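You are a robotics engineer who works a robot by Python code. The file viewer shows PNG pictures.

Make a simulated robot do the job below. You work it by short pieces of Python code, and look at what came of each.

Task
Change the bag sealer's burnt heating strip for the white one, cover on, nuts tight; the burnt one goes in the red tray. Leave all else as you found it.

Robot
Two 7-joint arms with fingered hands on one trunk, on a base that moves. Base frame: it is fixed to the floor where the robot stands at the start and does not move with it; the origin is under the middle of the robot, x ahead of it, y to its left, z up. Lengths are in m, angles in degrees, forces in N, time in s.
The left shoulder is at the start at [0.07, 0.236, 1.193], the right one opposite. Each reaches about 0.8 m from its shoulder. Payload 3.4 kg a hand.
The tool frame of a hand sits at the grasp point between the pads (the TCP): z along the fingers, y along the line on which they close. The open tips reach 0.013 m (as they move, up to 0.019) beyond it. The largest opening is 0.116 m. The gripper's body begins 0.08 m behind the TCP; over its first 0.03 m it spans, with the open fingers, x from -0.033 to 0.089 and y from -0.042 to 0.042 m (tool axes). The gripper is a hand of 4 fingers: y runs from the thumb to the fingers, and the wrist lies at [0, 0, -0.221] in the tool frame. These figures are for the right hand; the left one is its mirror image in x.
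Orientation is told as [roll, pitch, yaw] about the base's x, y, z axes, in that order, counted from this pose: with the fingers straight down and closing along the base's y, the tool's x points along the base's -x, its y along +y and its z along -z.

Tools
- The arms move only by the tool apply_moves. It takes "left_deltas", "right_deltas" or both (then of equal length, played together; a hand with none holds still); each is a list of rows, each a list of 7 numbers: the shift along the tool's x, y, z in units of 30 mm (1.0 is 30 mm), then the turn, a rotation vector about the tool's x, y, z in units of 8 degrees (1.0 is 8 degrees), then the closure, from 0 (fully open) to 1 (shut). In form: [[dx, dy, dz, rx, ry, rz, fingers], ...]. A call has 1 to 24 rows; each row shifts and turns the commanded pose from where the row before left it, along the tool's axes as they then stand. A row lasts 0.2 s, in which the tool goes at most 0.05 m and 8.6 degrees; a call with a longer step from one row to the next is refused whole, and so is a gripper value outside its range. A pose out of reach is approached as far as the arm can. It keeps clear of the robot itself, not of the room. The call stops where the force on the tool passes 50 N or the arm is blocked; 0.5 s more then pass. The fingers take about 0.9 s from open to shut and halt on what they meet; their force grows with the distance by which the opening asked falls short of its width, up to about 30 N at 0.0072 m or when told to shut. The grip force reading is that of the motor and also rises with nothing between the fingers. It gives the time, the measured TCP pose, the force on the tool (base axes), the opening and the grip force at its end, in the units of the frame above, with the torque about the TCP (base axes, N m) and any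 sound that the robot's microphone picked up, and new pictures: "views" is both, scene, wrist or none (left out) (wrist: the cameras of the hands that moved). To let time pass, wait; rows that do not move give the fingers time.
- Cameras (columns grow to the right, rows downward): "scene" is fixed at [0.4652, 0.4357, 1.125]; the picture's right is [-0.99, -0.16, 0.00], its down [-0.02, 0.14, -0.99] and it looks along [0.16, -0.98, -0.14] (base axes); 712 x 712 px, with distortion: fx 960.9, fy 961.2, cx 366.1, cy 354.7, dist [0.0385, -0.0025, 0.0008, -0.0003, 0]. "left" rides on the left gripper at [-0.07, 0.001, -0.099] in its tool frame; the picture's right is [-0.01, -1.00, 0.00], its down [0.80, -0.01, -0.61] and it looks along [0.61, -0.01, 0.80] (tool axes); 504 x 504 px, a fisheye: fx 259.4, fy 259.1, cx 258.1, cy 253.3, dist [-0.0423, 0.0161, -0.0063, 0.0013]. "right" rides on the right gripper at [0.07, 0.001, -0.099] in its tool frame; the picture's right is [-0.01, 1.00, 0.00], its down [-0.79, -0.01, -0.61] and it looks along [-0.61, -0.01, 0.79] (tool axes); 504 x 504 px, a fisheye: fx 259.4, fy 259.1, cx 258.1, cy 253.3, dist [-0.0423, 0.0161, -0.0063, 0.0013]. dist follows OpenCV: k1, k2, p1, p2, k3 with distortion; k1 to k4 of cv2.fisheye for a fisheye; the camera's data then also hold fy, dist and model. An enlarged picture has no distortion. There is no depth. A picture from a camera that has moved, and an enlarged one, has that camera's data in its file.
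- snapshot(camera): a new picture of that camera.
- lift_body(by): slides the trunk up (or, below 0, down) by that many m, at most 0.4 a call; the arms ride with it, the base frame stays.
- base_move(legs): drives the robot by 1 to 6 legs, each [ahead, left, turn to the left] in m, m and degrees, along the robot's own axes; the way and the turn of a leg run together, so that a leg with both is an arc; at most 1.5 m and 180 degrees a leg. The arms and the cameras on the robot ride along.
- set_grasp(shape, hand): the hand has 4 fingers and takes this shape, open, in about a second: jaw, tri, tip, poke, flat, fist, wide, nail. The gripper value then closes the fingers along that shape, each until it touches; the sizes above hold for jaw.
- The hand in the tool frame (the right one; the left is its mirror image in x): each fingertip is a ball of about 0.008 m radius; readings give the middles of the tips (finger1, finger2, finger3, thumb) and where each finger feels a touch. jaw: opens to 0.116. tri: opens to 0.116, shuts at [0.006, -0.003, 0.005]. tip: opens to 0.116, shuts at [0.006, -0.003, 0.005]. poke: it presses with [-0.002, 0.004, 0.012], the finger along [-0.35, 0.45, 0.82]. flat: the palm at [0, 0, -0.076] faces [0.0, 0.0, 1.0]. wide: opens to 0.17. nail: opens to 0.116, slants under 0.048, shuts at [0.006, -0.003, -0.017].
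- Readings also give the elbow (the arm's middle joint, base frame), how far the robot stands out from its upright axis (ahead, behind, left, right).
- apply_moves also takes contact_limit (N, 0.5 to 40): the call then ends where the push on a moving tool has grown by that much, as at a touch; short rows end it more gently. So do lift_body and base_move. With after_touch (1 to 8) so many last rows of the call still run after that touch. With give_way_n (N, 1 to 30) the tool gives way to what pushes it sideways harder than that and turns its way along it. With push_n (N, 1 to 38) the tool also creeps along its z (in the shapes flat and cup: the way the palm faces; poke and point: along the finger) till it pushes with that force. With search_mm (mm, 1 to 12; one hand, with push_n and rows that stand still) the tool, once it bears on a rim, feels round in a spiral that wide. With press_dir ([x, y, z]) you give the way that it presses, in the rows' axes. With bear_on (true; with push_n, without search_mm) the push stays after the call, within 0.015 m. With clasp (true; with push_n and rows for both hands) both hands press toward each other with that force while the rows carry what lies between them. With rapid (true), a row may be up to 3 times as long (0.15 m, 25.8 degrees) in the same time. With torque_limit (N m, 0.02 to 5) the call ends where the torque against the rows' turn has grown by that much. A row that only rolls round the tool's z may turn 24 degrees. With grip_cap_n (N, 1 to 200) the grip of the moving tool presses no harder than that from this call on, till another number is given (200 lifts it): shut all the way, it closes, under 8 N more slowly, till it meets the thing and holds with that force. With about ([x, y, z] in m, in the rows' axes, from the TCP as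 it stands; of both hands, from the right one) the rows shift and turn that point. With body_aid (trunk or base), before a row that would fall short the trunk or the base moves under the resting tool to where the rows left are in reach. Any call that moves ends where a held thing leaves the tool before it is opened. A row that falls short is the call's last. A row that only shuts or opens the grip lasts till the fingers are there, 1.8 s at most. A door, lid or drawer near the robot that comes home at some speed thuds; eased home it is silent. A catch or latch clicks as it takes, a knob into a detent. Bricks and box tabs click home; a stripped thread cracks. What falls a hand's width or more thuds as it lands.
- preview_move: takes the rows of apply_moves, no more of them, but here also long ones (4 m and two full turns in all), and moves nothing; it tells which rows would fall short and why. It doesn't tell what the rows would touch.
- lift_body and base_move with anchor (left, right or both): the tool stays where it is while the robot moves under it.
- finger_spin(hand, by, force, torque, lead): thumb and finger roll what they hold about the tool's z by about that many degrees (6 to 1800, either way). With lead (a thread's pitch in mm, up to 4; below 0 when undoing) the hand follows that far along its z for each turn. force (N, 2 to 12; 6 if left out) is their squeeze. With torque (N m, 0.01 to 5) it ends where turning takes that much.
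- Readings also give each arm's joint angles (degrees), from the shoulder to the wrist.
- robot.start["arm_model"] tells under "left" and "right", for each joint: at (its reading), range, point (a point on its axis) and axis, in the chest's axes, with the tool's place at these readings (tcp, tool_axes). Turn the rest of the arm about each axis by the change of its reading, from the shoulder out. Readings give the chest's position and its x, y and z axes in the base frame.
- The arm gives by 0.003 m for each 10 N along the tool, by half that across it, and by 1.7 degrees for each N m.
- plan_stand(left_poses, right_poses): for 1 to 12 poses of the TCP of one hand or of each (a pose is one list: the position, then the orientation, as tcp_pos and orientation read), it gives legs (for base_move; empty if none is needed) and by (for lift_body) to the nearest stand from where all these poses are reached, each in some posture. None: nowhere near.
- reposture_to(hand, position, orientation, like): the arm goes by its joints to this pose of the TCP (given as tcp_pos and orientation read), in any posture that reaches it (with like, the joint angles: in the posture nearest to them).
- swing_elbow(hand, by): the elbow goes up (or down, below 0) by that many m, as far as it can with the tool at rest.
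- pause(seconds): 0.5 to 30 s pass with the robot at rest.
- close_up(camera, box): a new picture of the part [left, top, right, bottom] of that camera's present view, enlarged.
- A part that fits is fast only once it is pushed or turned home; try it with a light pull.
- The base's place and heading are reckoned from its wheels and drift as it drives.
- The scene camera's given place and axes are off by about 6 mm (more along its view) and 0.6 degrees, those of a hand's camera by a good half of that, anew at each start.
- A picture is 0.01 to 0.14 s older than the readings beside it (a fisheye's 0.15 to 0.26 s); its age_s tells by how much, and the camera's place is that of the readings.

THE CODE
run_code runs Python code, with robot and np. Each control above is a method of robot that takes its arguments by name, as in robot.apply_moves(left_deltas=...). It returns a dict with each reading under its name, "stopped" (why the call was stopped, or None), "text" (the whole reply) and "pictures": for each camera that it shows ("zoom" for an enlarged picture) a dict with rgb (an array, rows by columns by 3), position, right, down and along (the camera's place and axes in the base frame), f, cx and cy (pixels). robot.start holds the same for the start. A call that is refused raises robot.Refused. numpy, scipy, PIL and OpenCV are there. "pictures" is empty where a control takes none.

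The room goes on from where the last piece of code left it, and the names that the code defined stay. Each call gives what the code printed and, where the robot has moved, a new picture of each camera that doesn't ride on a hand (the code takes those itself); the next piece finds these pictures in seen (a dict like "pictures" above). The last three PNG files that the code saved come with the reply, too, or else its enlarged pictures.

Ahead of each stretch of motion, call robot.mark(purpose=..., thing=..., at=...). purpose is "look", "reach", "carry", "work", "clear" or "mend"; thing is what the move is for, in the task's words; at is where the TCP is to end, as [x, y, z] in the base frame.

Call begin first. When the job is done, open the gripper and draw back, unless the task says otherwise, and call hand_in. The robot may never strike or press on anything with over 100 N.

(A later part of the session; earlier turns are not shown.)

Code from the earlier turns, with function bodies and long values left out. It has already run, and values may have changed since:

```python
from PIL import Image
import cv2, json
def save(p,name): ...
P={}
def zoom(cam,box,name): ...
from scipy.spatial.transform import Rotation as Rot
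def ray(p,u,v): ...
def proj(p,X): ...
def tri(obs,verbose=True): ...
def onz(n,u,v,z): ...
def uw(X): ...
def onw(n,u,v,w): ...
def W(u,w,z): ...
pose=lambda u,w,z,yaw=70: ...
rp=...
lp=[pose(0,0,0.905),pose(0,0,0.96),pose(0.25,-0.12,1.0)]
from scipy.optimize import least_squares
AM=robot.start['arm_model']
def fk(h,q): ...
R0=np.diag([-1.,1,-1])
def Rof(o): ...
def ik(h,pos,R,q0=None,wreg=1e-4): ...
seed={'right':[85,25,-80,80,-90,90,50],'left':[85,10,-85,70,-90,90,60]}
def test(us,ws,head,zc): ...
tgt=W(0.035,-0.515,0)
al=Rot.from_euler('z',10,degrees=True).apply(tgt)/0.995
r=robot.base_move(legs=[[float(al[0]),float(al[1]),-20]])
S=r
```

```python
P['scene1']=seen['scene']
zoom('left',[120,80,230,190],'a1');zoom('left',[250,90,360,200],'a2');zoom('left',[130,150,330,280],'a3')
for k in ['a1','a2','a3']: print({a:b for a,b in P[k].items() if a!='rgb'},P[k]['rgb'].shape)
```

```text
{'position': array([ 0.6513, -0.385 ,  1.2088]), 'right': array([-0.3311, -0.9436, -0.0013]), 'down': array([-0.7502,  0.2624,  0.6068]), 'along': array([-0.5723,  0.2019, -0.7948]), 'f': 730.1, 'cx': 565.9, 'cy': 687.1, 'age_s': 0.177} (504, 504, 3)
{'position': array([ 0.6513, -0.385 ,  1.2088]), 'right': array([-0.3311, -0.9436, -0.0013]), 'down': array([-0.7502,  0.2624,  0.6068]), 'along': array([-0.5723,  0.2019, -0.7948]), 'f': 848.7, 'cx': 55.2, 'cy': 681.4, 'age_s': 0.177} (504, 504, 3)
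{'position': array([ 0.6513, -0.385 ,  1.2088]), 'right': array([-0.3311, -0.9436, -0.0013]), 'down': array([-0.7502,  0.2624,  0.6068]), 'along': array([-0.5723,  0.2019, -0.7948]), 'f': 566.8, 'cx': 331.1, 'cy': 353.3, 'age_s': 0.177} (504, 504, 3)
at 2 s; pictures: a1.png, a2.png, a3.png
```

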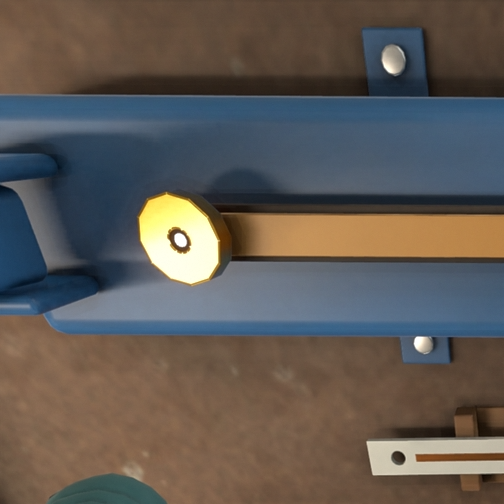

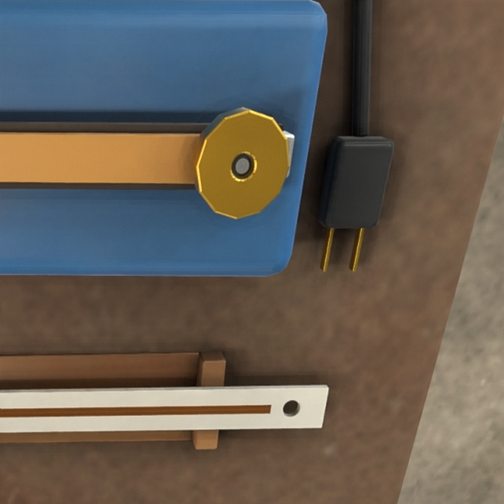

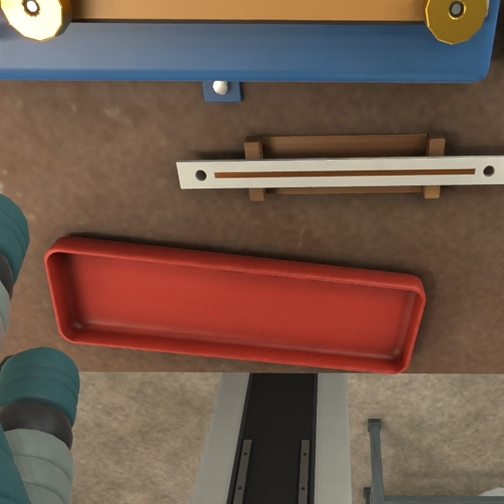

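```python
print('A',onz('a1',179,240,0.9154),'B',onz('a2',243,166,0.9154))
tri([('z1',166,257),('a1',179,240)]);tri([('z1',600,69),('a2',243,166)])
tri([('z2',216,468),('a1',398,458)]);tri([('z2',531,212),('a2',291,407)])
from scipy.interpolate import CubicSpline, PchipInterpolator
from scipy.spatial.transform import Slerp
def cur(h): return np.array(S[h+'_tcp_pos'],float),Rof(S[h+'_orientation'])
def rows_from(poses,grips):
    rows=[]
    for (p0,Ra),(p1,Rb),g in zip(poses[:-1],poses[1:],grips):
        d=Ra.T@(p1-p0)/0.03; rv=np.degrees(Rot.from_matrix(Ra.T@Rb).as_rotvec())/8
        rows.append([float(x) for x in np.r_[d,rv,np.clip(g,0,1)]])
    return rows
def ease(n,k=0.6):
    t=np.linspace(0,1,n+1); return (1-k)*t+k*(t*t*(3-2*t))
def path(h,pts,ori,n,g0,g1=None,rs=(0,1),gs=(0,1),start=None,k=0.6):
    p0,Ra=start or cur(h); Rb=Ra if ori is None else (Rof(ori) if np.ndim(ori)==1 else ori)
    pts=np.vstack([p0]+[np.array(p,float) for p in pts]); d=np.r_[0,np.cumsum(np.linalg.norm(np.diff(pts,axis=0),axis=1)+1e-9)]; d/=d[-1]
    f=PchipInterpolator(d,pts); s=ease(n,k); sl=Slerp([0,1],Rot.from_matrix([Ra,Rb]))
    t=np.linspace(0,1,n+1)
    poses=[(f(x),sl(np.clip((x-rs[0])/(rs[1]-rs[0]),0,1)).as_matrix()) for x in s]
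    g1=g0 if g1 is None else g1
    gr=[g0+(g1-g0)*np.clip((x-gs[0])/(gs[1]-gs[0]),0,1) for x in t[1:]]
    return rows_from(poses,gr)
def chk(rows): a=np.array(rows); return len(rows),np.linalg.norm(a[:,:3],axis=1).max()*0.03,np.linalg.norm(a[:,3:6],axis=1).max()*8
def show(r,hs=('right',)):
    print('t',r['time'],'stopped',r['stopped'])
    for h in hs:
        print(h,r[h+'_tcp_pos'],r[h+'_orientation'],'uw',uw(np.array(r[h+'_tcp_pos'])),'F',r[h+'_wrist_force'],'T',r[h+'_wrist_torque'],'open',r[h+'_opening'],'grip',r[h+'_grip_force'])
        print('  tips',r[h+'_fingertips'],'q',r[h+'_joint angles'],'elbow',uw(np.array(r[h+'_elbow'])))
    known=('time','left_tcp','right_tcp','left_ori','right_ori','left_wrist','right_wrist','left_open','right_open','left_grip','right_grip','left_shape','right_shape','left_fingertips','right_fingertips','left_joint','right_joint','left_elbow','right_elbow','trunk','robot x','stands','chest')
    for l in r['text'].split('\n'):
        if not l.startswith(known): print('  |',l)
Lr=path('left',[W(0.13,-0.16,1.10),W(0.30,-0.15,1.07)],[0,0,70],16,0,0.6)
Rr=path('right',[W(-0.16,-0.03,1.02),W(-0.095,0,0.975)],[0,0,70],16,0,0.55)
print(chk(Lr),chk(Rr))
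print(robot.preview_move(left_deltas=Lr,right_deltas=Rr)['text'])
```

```text
A [ 0.667  -0.2488  0.9154] B [ 0.6034 -0.4269  0.9154]
[ 0.6671 -0.2482  0.9143] [0. 0.]
[ 0.6027 -0.4271  0.9152] [0.7 0.7]
[ 0.5519 -0.2587  0.8387] [1.4 1.4]
[ 0.4918 -0.4395  0.8393] [2.1 2.1]
(16, np.float64(0.029336743543226598), np.float64(7.278068931907072)) (16, np.float64(0.027076228225108235), np.float64(7.278037109375002))
right hand would fall short: row 15, 16 (row 15: joint 1, 2 at its end (1 is at the shoulder); short by 0.017 m and 4.0 degrees; the last pose is in reach with the trunk moved by 0.15 m; with body_aid the robot looks for a place from which the rows are in reach)
left fingertips at the last pose, as now bent (base frame): [[0.54, 0.039, 1.064], [0.527, 0.003, 1.064], [0.651, -0.042, 1.065], [0.664, -0.006, 1.065]]
right fingertips at the last pose, as now bent (base frame): [[0.533, -0.419, 0.971], [0.546, -0.383, 0.971], [0.67, -0.428, 0.971], [0.657, -0.464, 0.971]]
at 2 s; pictures: scene
```

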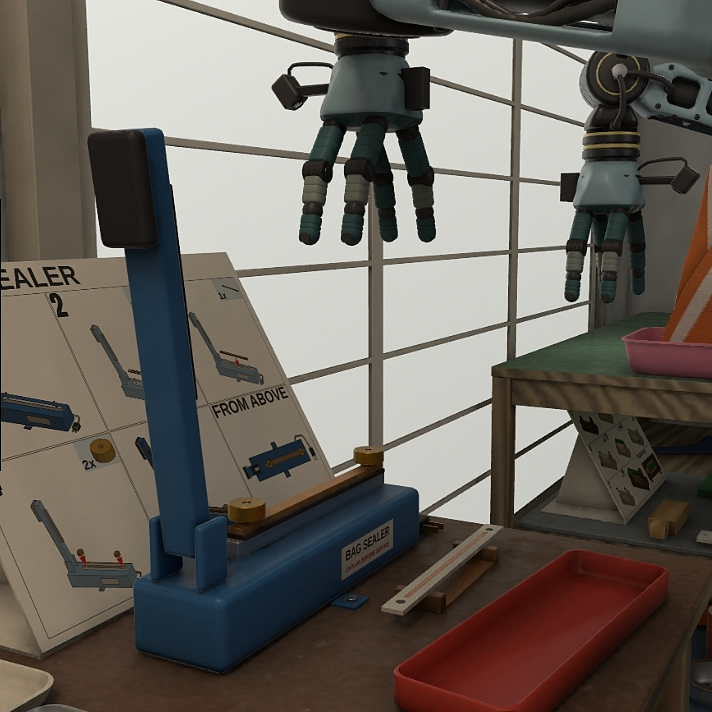

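```python
def chest():
    return np.array(S['chest position']),np.array(S['chest axes']).T
print(chest()[1]@fk('right',S['right_joint angles'])[0]+chest()[0], (chest()[1].T)@fk('right',S['right_joint angles'])[0]+chest()[0], S['right_tcp_pos'])
```

```text
[ 0.3681 -0.6544  1.0499] [ 0.6576 -0.4013  1.0526] [0.3703, -0.6564, 1.0466]
at 2 s; pictures: none, as the robot has not moved
```

```python
def fkw(h,q):
    o,Rb=chest();p,R,pts=fk(h,q);return Rb@p+o,Rb@R,[Rb@x+o for x in pts]
def ikw(h,pos,ori,q0):
    o,Rb=chest();return ik(h,Rb.T@(np.array(pos)-o),Rb.T@Rof(ori),q0)
A=np.array([0.667,-0.2488,0.915]);B=np.array([0.6032,-0.427,0.915])
ua=(A-B);ua[2]=0;ua/=np.linalg.norm(ua); wa=np.array([ua[1],-ua[0],0]); C=(A+B)/2
print(np.degrees(np.arctan2(ua[1],ua[0])),np.linalg.norm(A-B))
qT,e,_=ikw('right',W(-0.10,0,0.985),[0,0,70],[80,35,-87,90,-98,88,54]);print(qT,e)
q0=np.array(S['right_joint angles'])
for t in np.linspace(0,1,9):
    p,R,pts=fkw('right',q0+(qT-q0)*t);print(uw(p),R[:,2],uw(pts[3]))
print(robot.preview_move(left_deltas=Lr)['text'])
```

```text
70.3013786254197 0.1892767286276895
[ 86.3925  33.3191 -83.1157  86.9671 -93.2413  94.7137  53.3747] 2.2709559413601533e-07
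[-0.388  -0.1447  1.0499] [ 0.0005  0.0004 -1.    ] [-0.4709 -0.4246  1.1828]
[-0.3752 -0.1338  1.0199] [ 0.0408  0.1216 -0.9918] [-0.467  -0.418   1.1509]
[-0.3455 -0.1154  0.9935] [ 0.069   0.2297 -0.9708] [-0.4581 -0.3992  1.1229]
[-0.3025 -0.0926  0.9748] [ 0.0756  0.3122 -0.947 ] [-0.4444 -0.3701  1.1028]
[-0.2514 -0.0697  0.9653] [ 0.0594  0.357  -0.9322] [-0.4263 -0.3342  1.094 ]
[-0.1991 -0.0496  0.9635] [ 0.0286  0.3532 -0.9351] [-0.4046 -0.2955  1.098 ]
[-0.1524 -0.0332  0.967 ] [-0.0019  0.293  -0.9561] [-0.3798 -0.2584  1.1152]
[-0.1178 -0.0181  0.9739] [-0.0154  0.1738 -0.9847] [-0.3529 -0.227   1.1444]
[-0.1    0.     0.985] [ 0. -0. -1.] [-0.3248 -0.2046  1.1831]
every row is in reach
left fingertips at the last pose, as now bent (base frame): [[0.54, 0.039, 1.064], [0.527, 0.003, 1.064], [0.651, -0.042, 1.065], [0.664, -0.006, 1.065]]
at 2 s; pictures: scene
```

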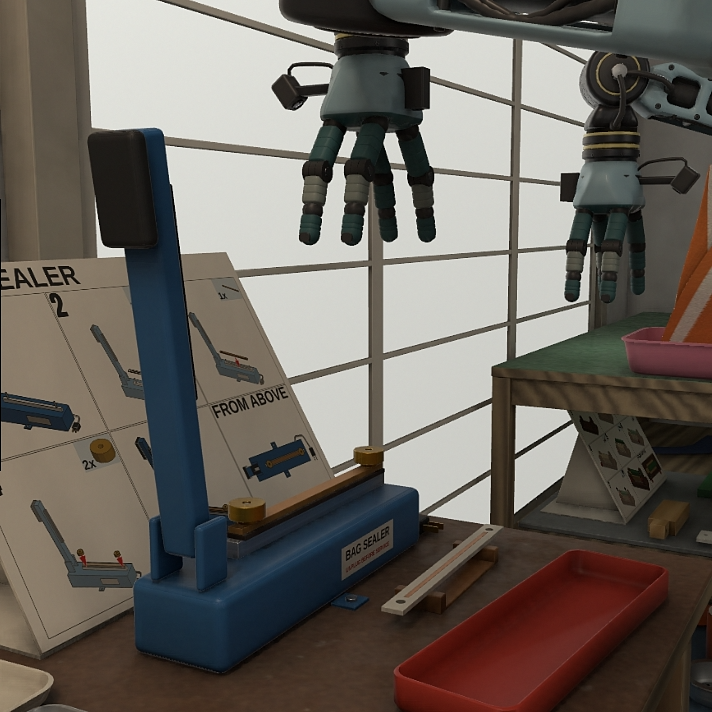

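```python
ST={}
def zoomS(cam,box,name):
    p=zoom(cam,box,name); ST[name]=dict(S); return p
def snap(cam,name):
    p=robot.snapshot(camera=cam)['pictures'][cam]; P[name]=p; ST[name]=dict(S); save(p,name+'.png'); return p
for k in ['a1','a2','a3','left1','right1','scene1']: ST[k]=dict(S)
for k in ['left0','right0','scene0']+['z%d'%i for i in range(1,13)]: ST[k]=dict(robot.start)
zoomS('scene',[290,150,450,310],'c1')
def mark(p,t,at): robot.mark(purpose=p,thing=t,at=[round(float(x),4) for x in at])
def go(hs=None,**kw):
    global S
    r=robot.apply_moves(**kw); S={k:v for k,v in r.items() if k!='pictures'}
    show(r,hs or [h for h in ('left','right') if h+'_deltas' in kw]); return r
def keep(r,hs=('right',)):
    global S
    S={k:v for k,v in r.items() if k!='pictures'}; show(r,hs); return r
mark('clear','left hand, out of the way of the nuts',W(0.30,-0.15,1.07))
go(left_deltas=Lr)
mark('reach','far nut',W(-0.10,0,0.98))
keep(robot.set_grasp(shape='tip',hand='right'))
keep(robot.reposture_to(hand='right',position=[float(x) for x in W(-0.10,0,0.98)],orientation=[0,0,70.3],like=[float(x) for x in qT]))
snap('right','r2');snap('left','l2')
```

```text
t 7.1 stopped None
left [0.5962, 0.0003, 1.0678] [-0.2, 0.1, 69.9] uw [ 0.3053 -0.1506  1.0678] F [-0.7, 0.1, -0.1] T [-0.01, 0.0, 0.0] open 0.046 grip 0.0
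  tips [[-0.0189, 0.0308, 0.0051], [0.0186, 0.031, 0.0049], [0.0191, -0.0309, 0.0047], [-0.0193, -0.0309, 0.0051]] q [103.1, 74.7, -84.9, 127.6, -76.4, 101.6, 54.4] elbow [ 0.5309 -0.3475  1.222 ]
  | left joints allow a turn about the tool's z of: [220.0, -120.0]
t 8.0 stopped None
right [0.3706, -0.6565, 1.0463] [0.0, 0.0, -19.9] uw [-0.3891 -0.1416  1.0463] F [1.0, 0.7, 0.1] T [0.03, 0.0, -0.01] open 0.116 grip 0.1
  tips [[0.0185, 0.0662, 0.0055], [-0.0186, 0.0669, 0.0047], [-0.0194, -0.0653, 0.0059], [0.0188, -0.0668, 0.0048]] q [-8.1, 85.4, 24.0, 113.0, -87.9, 106.3, 112.1] elbow [-0.4687 -0.4269  1.1829]
t 11.3 stopped None
right [0.6022, -0.4315, 0.9789] [0.3, -0.1, 70.3] uw [-0.0992  0.0006  0.9789] F [-0.2, -0.5, -0.3] T [0.04, 0.0, -0.01] open 0.116 grip 0.0
  tips [[0.0185, 0.0662, 0.0055], [-0.0186, 0.0669, 0.0047], [-0.0194, -0.0653, 0.0059], [0.0188, -0.0668, 0.0048]] q [86.3, 33.8, -83.1, 87.8, -93.1, 94.6, 53.4] elbow [-0.3245 -0.2073  1.18  ]
at 11 s; pictures: scene, c1.png, r2.png, l2.png
```

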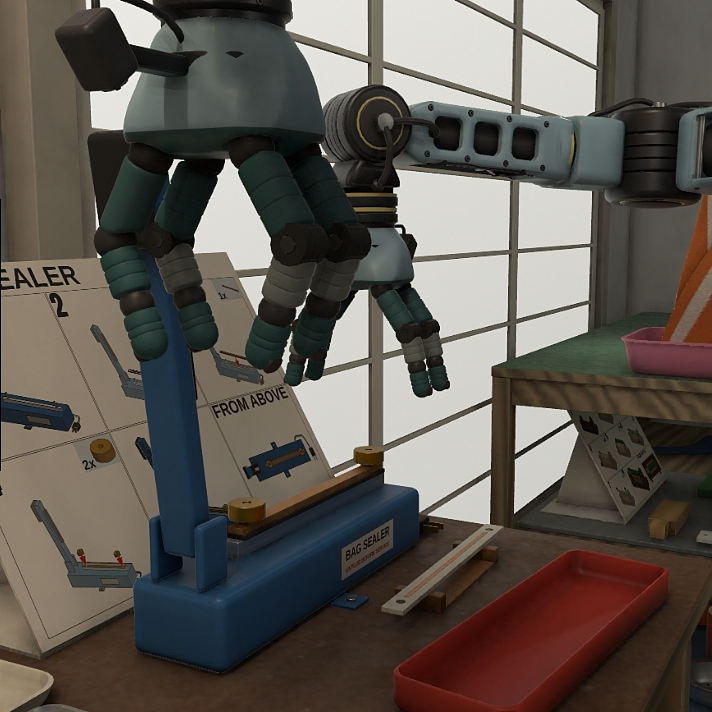

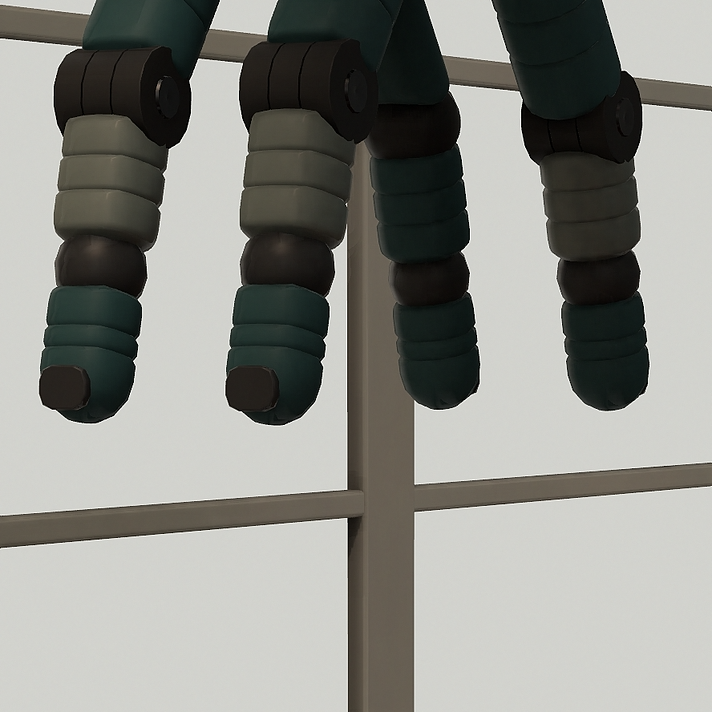

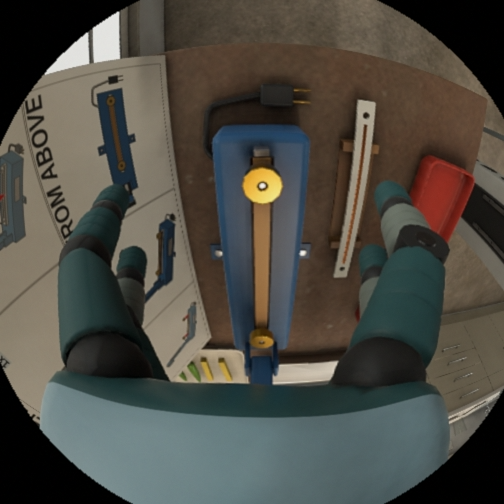

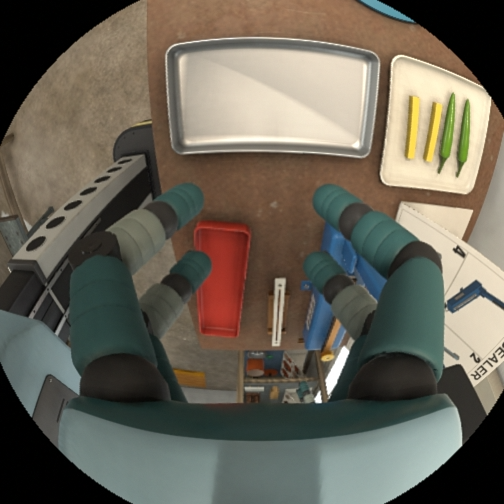

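```python
zoomS('right',[220,140,304,224],'b1');zoomS('right',[220,300,304,384],'b2');zoomS('scene',[270,300,460,490],'b3')
def tipsw(h,s):
    p=np.array(s[h+'_tcp_pos']);R=Rof(s[h+'_orientation']);return [p+R@np.array(t) for t in s[h+'_fingertips']]
for t in tipsw('right',S): print(t,proj(P['b3'],t),proj(P['r2'],t))
print()
for t in tipsw('left',ST['c1']): print(t,proj(P['c1'],t))
```

```text
[ 0.5336 -0.4266  0.9737] [647.1825 334.3099] [391.6032 202.2787]
[ 0.5455 -0.3914  0.9746] [584.3426 354.925 ] [376.5629 260.9458]
[ 0.6702 -0.4352  0.9727] [106.5341 317.4736] [146.2178 262.1466]
[ 0.6587 -0.4717  0.9737] [181.3265 291.5205] [125.4307 204.0227]

[ 0.6257 -0.3037  1.1077] [106.5694 415.7853]
[ 0.5898 -0.2913  1.1083] [296.1091 415.0817]
[ 0.5446 -0.4157  1.1076] [627.2273 405.4855]
[ 0.5811 -0.4281  1.1077] [452.6273 402.817 ]
at 11 s; pictures: b1.png, b2.png, b3.png
```

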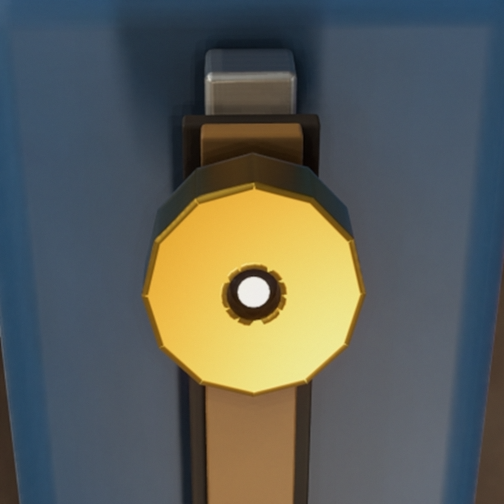

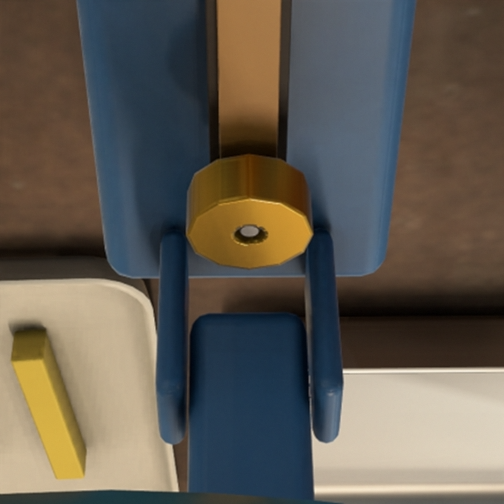

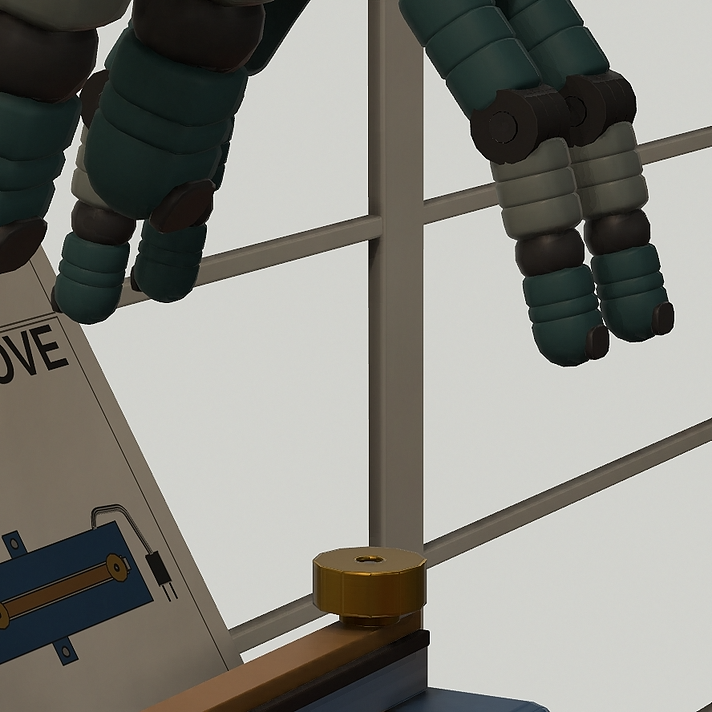

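```python
def zoom_at(cam,X,half,name):
    base={'scene':P['scene1']}.get(cam)
    if base is None: base=robot.snapshot(camera=cam)['pictures'][cam]
    u,v=proj(base,X);n=712 if cam=='scene' else 504
    u=np.clip(u,half,n-half);v=np.clip(v,half,n-half)
    r=robot.close_up(camera=cam,box=[int(u-half),int(v-half),int(u+half),int(v+half)]); p=r['pictures']['zoom']; P[name]=p; ST[name]=dict(S); return p
def sphere_outline(p,X,r,n=60):
    o=np.array(p['position']);d=np.array(X)-o;D=np.linalg.norm(d);d/=D
    a=np.cross(d,[0.3,0.5,0.8]);a/=np.linalg.norm(a);b=np.cross(d,a);s=r/D;c=np.sqrt(1-s*s)
    return np.array([proj(p,o+D*(c*d+s*(np.cos(t)*a+np.sin(t)*b))) for t in np.linspace(0,2*np.pi,n)])
def draw(img,pts,col=(255,0,0),closed=False):
    cv2.polylines(img,[np.round(np.array(pts)*16).astype(np.int32)],closed,col,1,cv2.LINE_AA,4)
def grid(imgs,name,nc=2):
    rows=[np.hstack(imgs[i:i+nc]) for i in range(0,len(imgs),nc)];Image.fromarray(np.vstack(rows)).save(name)
def bright(img,g=0.6): return (255*(img/255.)**g).astype(np.uint8)
for h in ('right','left'):
    ims=[]
    for i,t in enumerate(tipsw(h,S)):
        p=zoom_at(h,t,42,f't{h}{i}');im=bright(p['rgb']).copy();draw(im,sphere_outline(p,t,0.008));ims.append(im);print(h,i,proj(p,t))
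    grid(ims,f'tips_{h}.png')
```

```text
right 0 [213.5042 281.1493]
right 1 [225.9796 252.557 ]
right 2 [280.8911 247.7359]
right 3 [295.3483 279.6036]
left 0 [280.201  275.1202]
left 1 [272.6979 251.1525]
left 2 [237.145  250.3967]
left 3 [233.1506 272.7889]
at 11 s; pictures: tips_right.png, tips_left.png
```

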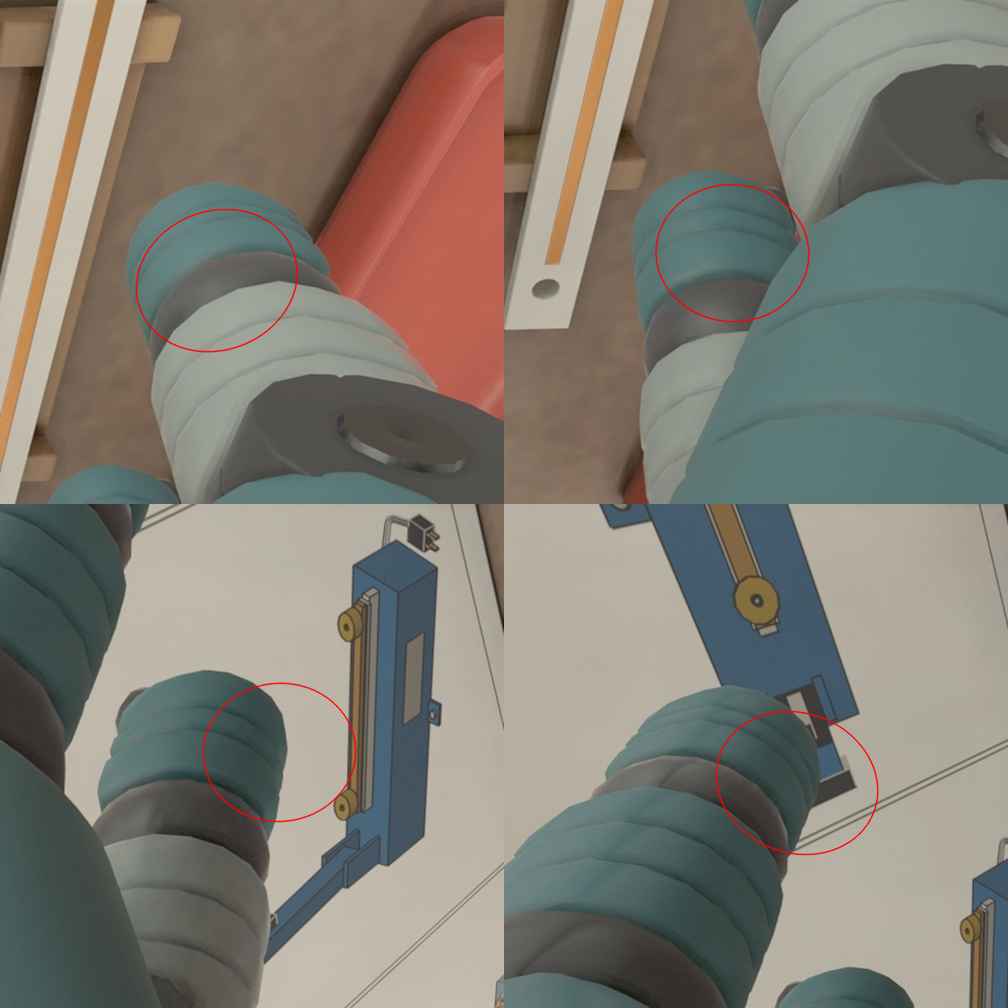

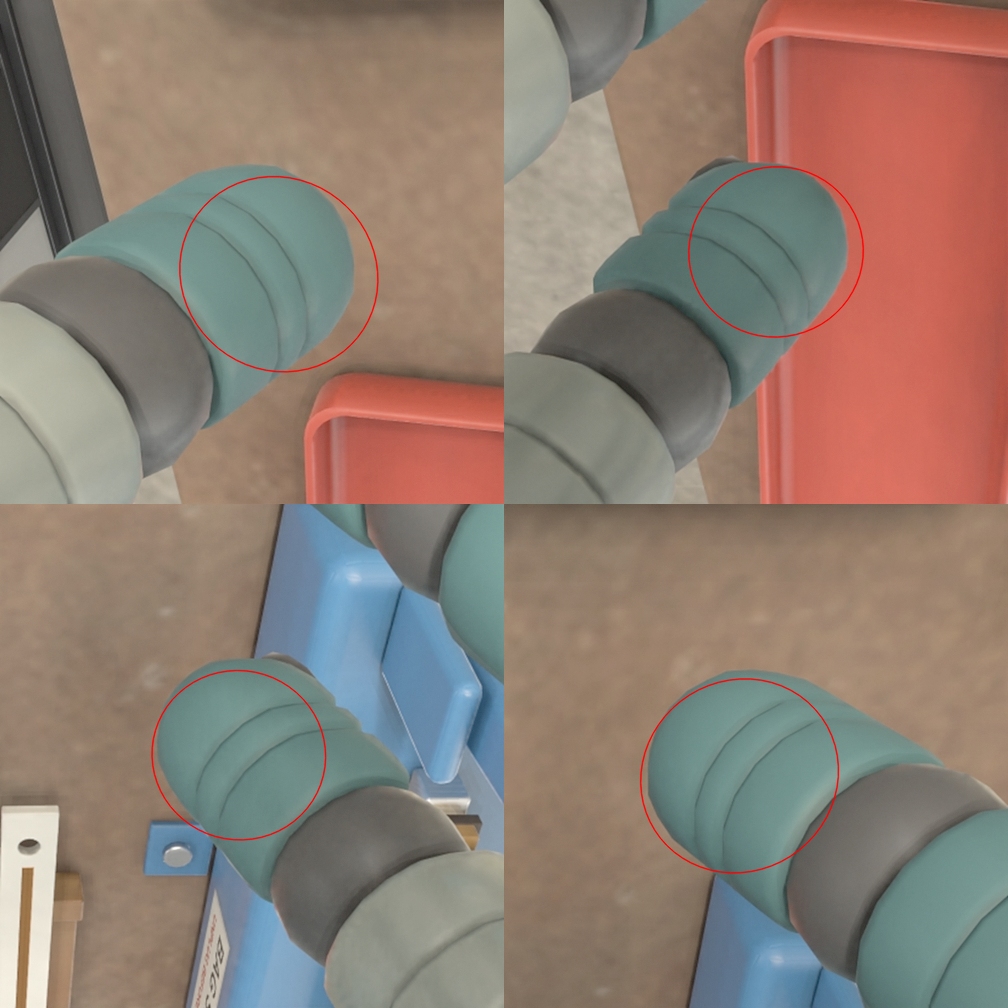

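```python
def zoomB(cam,u,v,half,name):
    r=robot.close_up(camera=cam,box=[int(u-half),int(v-half),int(u+half),int(v+half)]); p=r['pictures']['zoom']; P[name]=p; ST[name]=dict(S); return p
ims=[zoomB('right',366,115,42,'b4')['rgb'],zoomB('right',260,253,55,'b5')['rgb'],zoomB('left',305,335,42,'b6')['rgb'],zoomB('right',290,96,42,'b7')['rgb']]
grid(ims,'g.png')
```

```text
at 11 s; pictures: g.png
```

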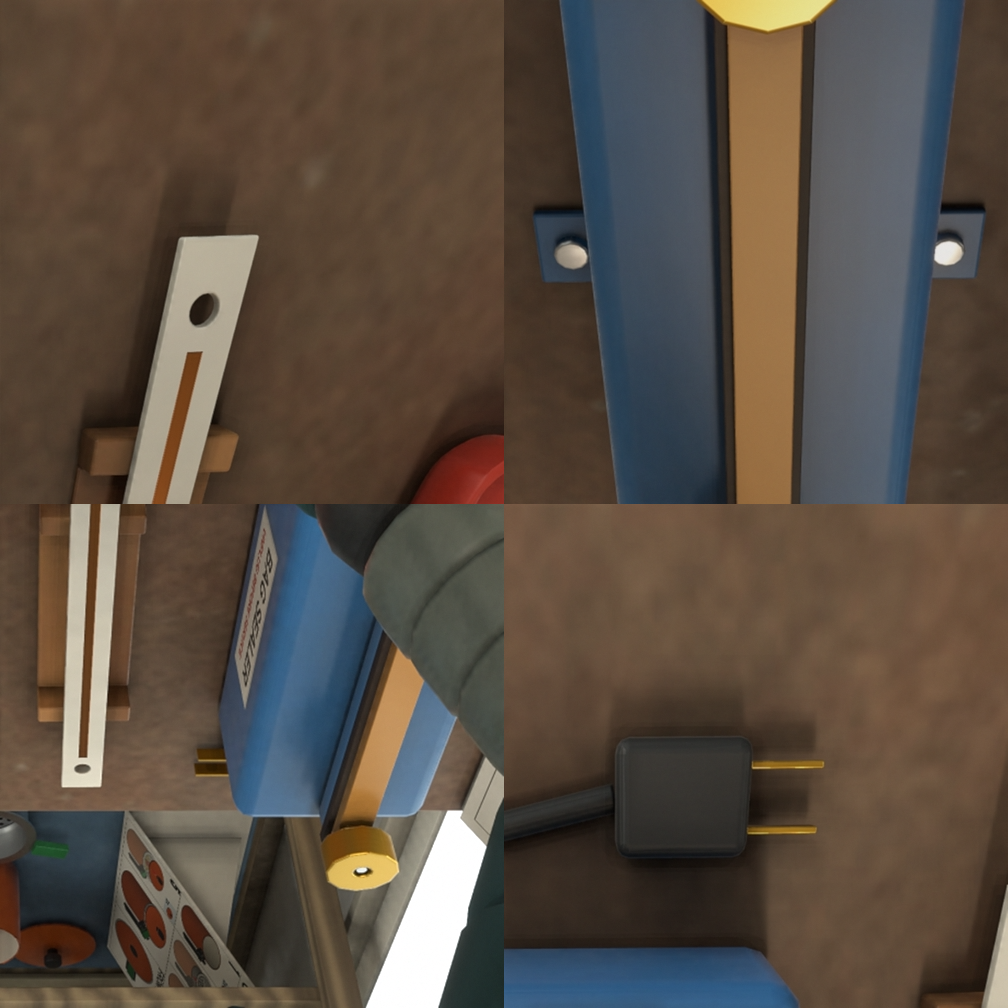

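```python
for n,h in [('left0','left'),('left1','left'),('l2','left'),('right0','right'),('right1','right'),('r2','right'),('b4','right')]:
    s=ST[n];p=P[n];R=Rof(s[h+'_orientation']);print(n,R.T@(p['position']-np.array(s[h+'_tcp_pos'])),R.T@p['right'],R.T@p['along'], 'fk-tcp',(lambda o,Rb:Rb@fk(h,s[h+'_joint angles'])[0]+o-np.array(s[h+'_tcp_pos']))(np.array(s['chest position']),np.array(s['chest axes']).T))
r=robot.snapshot(camera='right');print(r.keys());print(r['text'])
```

```text
left0 [-0.0703 -0.0005 -0.0989] [-0.0075 -1.      0.001 ] [ 0.6074 -0.0039  0.7944] fk-tcp [-0.0015  0.0011  0.0022]
left1 [-0.0705 -0.0012 -0.096 ] [-0.0099 -1.     -0.0005] [ 0.6041 -0.0063  0.7969] fk-tcp [-0.0021  0.0016  0.0027]
l2 [-0.0687  0.0014 -0.0969] [-0.0115 -0.9999 -0.0004] [ 0.6079 -0.0073  0.794 ] fk-tcp [-0.0017  0.0016  0.0016]
right0 [ 0.0683  0.002  -0.1001] [-0.0096  1.      0.0009] [-0.6076 -0.0066  0.7942] fk-tcp [-0.0019  0.0019  0.0016]
right1 [ 0.0688  0.0005 -0.1003] [-0.0092  0.9999 -0.0002] [-0.6049 -0.0054  0.7962] fk-tcp [-0.0022  0.002   0.0033]
r2 [ 0.0683 -0.0004 -0.1012] [-0.007   1.     -0.0009] [-0.6069 -0.0036  0.7948] fk-tcp [-0.0019  0.0023  0.0033]
b4 [ 0.0683 -0.0004 -0.1012] [-0.007   1.     -0.0009] [-0.6069 -0.0036  0.7948] fk-tcp [-0.0019  0.0023  0.0033]
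dict_keys(['stopped', 'text', 'taken', 'pictures'])
taken
at 11 s; pictures: none, as the robot has not moved
```

```python
# observations: (picture, point, u, v, sigma_px)
OBS=[('z7','A',327,199,3),('z8','B',343,172,3),('z9','h1',273,370,3),('z2','h2',531,212,1.5),('z1','s1',538,594,2),
('z4','A',186,131,2),('z4','B',384,304,2),('z4','h1',59,396,1.5),('z4','h2',199,465,1.5),('z4','s1',106,337,2),
('z6','B',233,439,1.5),('z6','h2',201,107,1.5),('z3','s1',372,239,1.5),
('a1','A',179,240,1.5),('a1','h1',398,458,1.5),('a1','s1',423,344,2),('a1','s2',393,59,2),('a2','B',243,166,1.5),('a2','h2',291,407,1.5),
('b1','B',254,293,1.5),('b2','A',250,234,1.5),('tright1','h1',41,288,1.5),('b4','h2',204,309,1.5),('b5','s1',445,252,2),('b5','s2',66,254,2),
('tleft2','h1',29,342,1.5),('tleft2','s1',177,350,2),('b6','h2',82,264,1.5),('b6','B',362,367,1.5)]
# fingertip observations: (picture, hand, tip index, u, v, sigma)
TOBS=[('c1','left',0,88,376,4),('c1','left',1,275,377,4),('c1','left',2,608,369,4),('c1','left',3,439,368,4),
('b3','right',0,636,308,3),('b3','right',1,566,332,3),('b3','right',2,88,291,3),('b3','right',3,165,272,3),
('tright0','right',0,212,258,12),('tright1','right',1,210,244,12),('tright2','right',2,206,238,12),('tright3','right',3,232,256,12),
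('tleft0','left',0,256,265,12),('tleft1','left',1,258,247,12),('tleft2','left',2,240,240,12),('tleft3','left',3,240,265,12)]
def camof(n):
    p=P[n]
    if abs(p['position'][0]-0.4652)+abs(p['position'][1]-0.4357)<1e-3: return 'scene'
    s=ST[n];return min(('left','right'),key=lambda h:np.linalg.norm(np.array(s[h+'_tcp_pos'])-p['position']))
def posekey(n,h): return (h,tuple(ST[n][h+'_tcp_pos']))
CAL={c:np.zeros(6) for c in ('scene','left','right')};PE={}
def corrected(n,cal=None,pe=None,drift=None,p=None,c=None):
    cal=CAL if cal is None else cal; pe=PE if pe is None else pe
    p=dict(P[n]) if p is None else dict(p);c=c or camof(n);x=cal[c]
    M=np.array([p['right'],p['down'],p['along']]).T
    pos=np.array(p['position'])+M@x[:3];M=M@Rot.from_rotvec(x[3:]).as_matrix()
    if c!='scene' and n is not None:
        e=pe.get(posekey(n,c))
        if e is not None: pos=pos+e[:3];M=Rot.from_rotvec(e[3:]).as_matrix()@M
        if ST[n]['time']==0 and drift is not None:
            Rz=Rot.from_rotvec([0,0,drift[2]]).as_matrix();pos=Rz@pos+[drift[0],drift[1],0];M=Rz@M
    p['position']=pos;p['right'],p['down'],p['along']=M.T;return p
PT={'A':A.copy(),'B':B.copy(),'h1':np.array([.552,-.259,.839]),'h2':np.array([.492,-.44,.839]),'s1':np.array([.594,-.29,.825]),'s2':np.array([.68,-.32,.825])}
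EXTRA=[lambda pt:[(pt['A'][2]-pt['B'][2])/0.0005,(pt['h1'][2]-pt['h2'][2])/0.0005,(pt['s1'][2]-pt['s2'][2])/0.0005,(np.linalg.norm(pt['A']-pt['B'])-np.linalg.norm(pt['h1']-pt['h2']))/0.0002]]
DR=np.zeros(3)
def BA(verbose=True):
    global DR
    names=sorted({o[1] for o in OBS});keys=sorted({posekey(o[0],camof(o[0])) for o in OBS+TOBS if camof(o[0])!='scene'})
    tk=sorted({posekey(o[0],o[1]) for o in TOBS})
    cams=['scene','left','right']
    def unpack(x):
        cal={c:x[6*i:6*i+6] for i,c in enumerate(cams)};i=18;dr=x[i:i+3];i+=3
        pt={n:x[i+3*j:i+3*j+3] for j,n in enumerate(names)};i+=3*len(names)
        pe={k:x[i+6*j:i+6*j+6] for j,k in enumerate(keys)};i+=6*len(keys)
        te={k:x[i+3*j:i+3*j+3] for j,k in enumerate(tk)}
        return cal,dr,pt,pe,te
    pics=sorted({o[0] for o in OBS+TOBS})
    def f(x,det=False):
        cal,dr,pt,pe,te=unpack(x);cp={n:corrected(n,cal,pe,dr) for n in pics};r=[]
        for n,k,u,v,s in OBS:
            e=(proj(cp[n],pt[k])-[u,v]);r+=list(e/s)
            if det and np.abs(e/s).max()>2: print('res',n,k,e)
        for n,h,i,u,v,s in TOBS:
            e=(proj(cp[n],tipsw(h,ST[n])[i]+te[posekey(n,h)])-[u,v]);r+=list(e/s)
            if det and np.abs(e/s).max()>2: print('res',n,h,i,e)
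        r+=list(cal['scene']/np.r_[.005,.005,.009,[np.radians(.5)]*3])
        for c in cams[1:]: r+=list(cal[c]/np.r_[.003,.003,.004,[np.radians(.35)]*3])
        r+=list(dr/[.005,.005,np.radians(.5)])
        for e in pe.values(): r+=list(e/np.r_[[.0008]*3,[np.radians(.12)]*3])
        for e in te.values(): r+=list(e/.0006)
        for g in EXTRA: r+=list(g(pt))
        return np.array(r)
    x0=np.r_[np.concatenate([CAL[c] for c in cams]),DR,np.concatenate([PT[n] for n in names]),np.concatenate([PE.get(k,np.zeros(6)) for k in keys]),np.zeros(3*len(tk))]
    s=least_squares(f,x0,x_scale=0.001,method='lm');f(s.x,True)
    cal,DR,pt,pe,te=unpack(s.x);CAL.update(cal);PT.update(pt);PE.update(pe)
    sd=np.sqrt(np.diag(np.linalg.inv(s.jac.T@s.jac)));_,_,sp,_,_=unpack(sd)
    if verbose:
        print('chi2',2*s.cost,len(s.fun)-len(s.x))
        for c in cams: print(c,CAL[c][:3]*1000,np.degrees(CAL[c][3:]))
        print('drift',DR)
        for n in names: print(n,PT[n],uw(PT[n]),'sd',(sp[n]*1000).round(1))
BA();print(np.linalg.norm(PT['A']-PT['B']))
```

```text
chi2 26.287865887259183 76
scene [1.5743 4.2419 7.9272] [-0.1091  0.1279  0.107 ]
left [0.0597 0.4029 4.2118] [-0.3433 -0.0543 -0.0956]
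right [2.8953 0.641  5.3092] [-0.2555 -0.013  -0.0837]
drift [-0.0015 -0.0017  0.0008]
A [ 0.6622 -0.2453  0.9107] [ 0.0964 -0.0057  0.9107] sd [0.6 0.8 0.7]
B [ 0.5982 -0.4247  0.9105] [-0.0942 -0.0055  0.9105] sd [0.6 0.7 0.7]
h1 [ 0.5477 -0.2559  0.8363] [ 0.0477 -0.11    0.8363] sd [0.6 0.8 0.8]
h2 [ 0.4876 -0.4367  0.8362] [-0.1428 -0.1056  0.8362] sd [0.7 0.8 0.9]
s1 [ 0.5909 -0.2888  0.8238] [ 0.0313 -0.0581  0.8238] sd [0.7 0.8 0.9]
s2 [ 0.6898 -0.3245  0.8238] [0.031  0.047  0.8238] sd [0.9 1.  1. ]
0.19054096163215695
at 11 s; pictures: none, as the robot has not moved
```

```python
def setframe():
    global A,B,ua,wa,C,YAW
    A=PT['A'].copy();B=PT['B'].copy();ua=(A-B);ua[2]=0;ua/=np.linalg.norm(ua); wa=np.array([ua[1],-ua[0],0]); C=(A+B)/2;YAW=float(np.degrees(np.arctan2(ua[1],ua[0])));print('yaw',YAW)
setframe()
Rg=Rof([0,0,YAW])
t=np.r_[B[:2],0.932]-Rg@np.array([0.006,-0.003,0])
mark('reach','far nut',t)
go(right_deltas=path('right',[t],[0,0,YAW],6,0,0.62))
snap('right','r3');zoomS('scene',[300,380,440,520],'c3')
```

```text
yaw 70.36242960592627
t 13.2 stopped None
right [0.5963, -0.4176, 0.9331] [-0.3, 0.1, 70.3] uw [-0.0892 -0.0041  0.9331] F [-1.0, 0.1, 0.5] T [0.01, -0.01, 0.0] open 0.0376 grip 0.1
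  tips [[0.0191, 0.0229, 0.0026], [-0.0197, 0.0232, 0.0032], [-0.0191, -0.0225, 0.0027], [0.0194, -0.0265, 0.0034]] q [82.0, 33.5, -85.6, 90.0, -97.1, 89.7, 56.1] elbow [-0.3246 -0.2006  1.1603]
  | right joints allow a turn about the tool's z of: [120.0, -220.0]
at 13 s; pictures: scene, r3.png, c3.png
```

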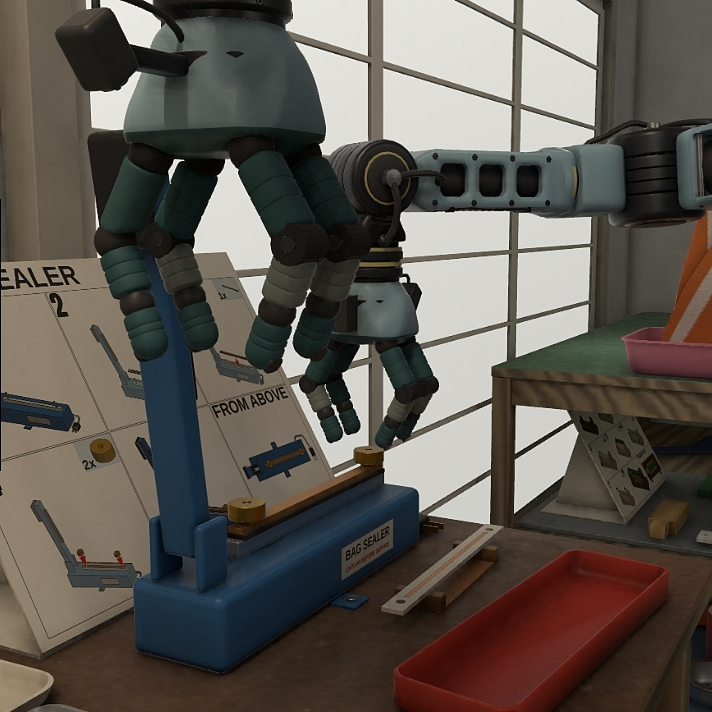

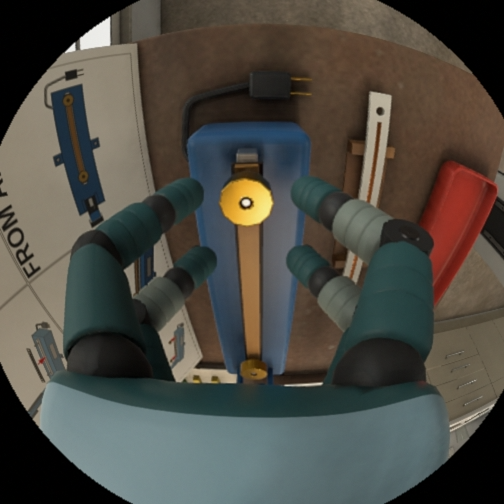

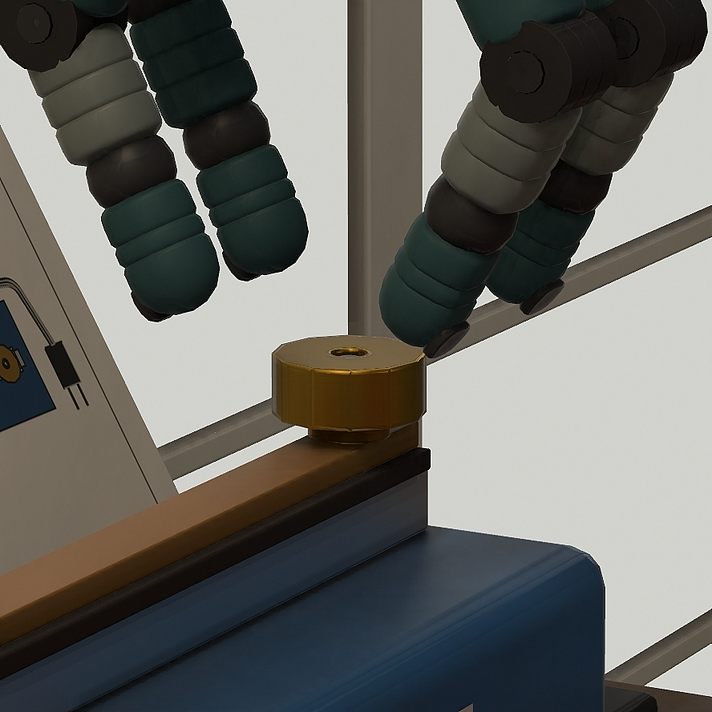

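```python
keep(robot.pause(seconds=0.5))
print([k for k in S.keys()])
ims=[zoomB('right',246,202,42,'b8')['rgb'],zoomB('right',246,215,84,'b9')['rgb']]
pc=corrected('b9');im=bright(ims[1]).copy()
for t in tipsw('right',S): draw(im,sphere_outline(pc,t,0.008))
grid([ims[0],im],'g.png')
pc=corrected('c3');im=bright(P['c3']['rgb']).copy()
for t in tipsw('right',S): draw(im,sphere_outline(pc,t,0.008))
Image.fromarray(im).save('g2.png')
print(proj(corrected('b8'),B))
```

```text
t 13.8 stopped None
right [0.5963, -0.4177, 0.9332] [-0.3, 0.1, 70.2] uw [-0.0893 -0.0041  0.9332] F [-0.7, 0.3, 0.1] T [0.02, -0.02, 0.0] open 0.0428 grip 0.0
  tips [[0.019, 0.0298, 0.0051], [-0.0184, 0.0296, 0.005], [-0.0189, -0.0303, 0.0056], [0.0193, -0.0299, 0.0051]] q [82.0, 33.5, -85.6, 90.0, -97.1, 89.7, 56.1] elbow [-0.3246 -0.2006  1.1603]
  | left_mean force: [0.26, -0.18, -0.17]
  | right_mean force: [-0.09, 0.29, -0.29]
['stopped', 'text', 'time', 'left_tcp_pos', 'left_orientation', 'left_wrist_force', 'left_mean force', 'left_wrist_torque', 'left_opening', 'left_grip_force', 'left_shape', 'left_fingertips', 'left_joint angles', 'left_elbow', 'right_tcp_pos', 'right_orientation', 'right_wrist_force', 'right_mean force', 'right_wrist_torque', 'right_opening', 'right_grip_force', 'right_shape', 'right_fingertips', 'right_joint angles', 'right_elbow', 'trunk travel left (down, up)', 'robot x, y, heading', 'stands out', 'chest position', 'chest axes']
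[267.3861 276.9031]
at 14 s; pictures: scene, g.png, g2.png
```

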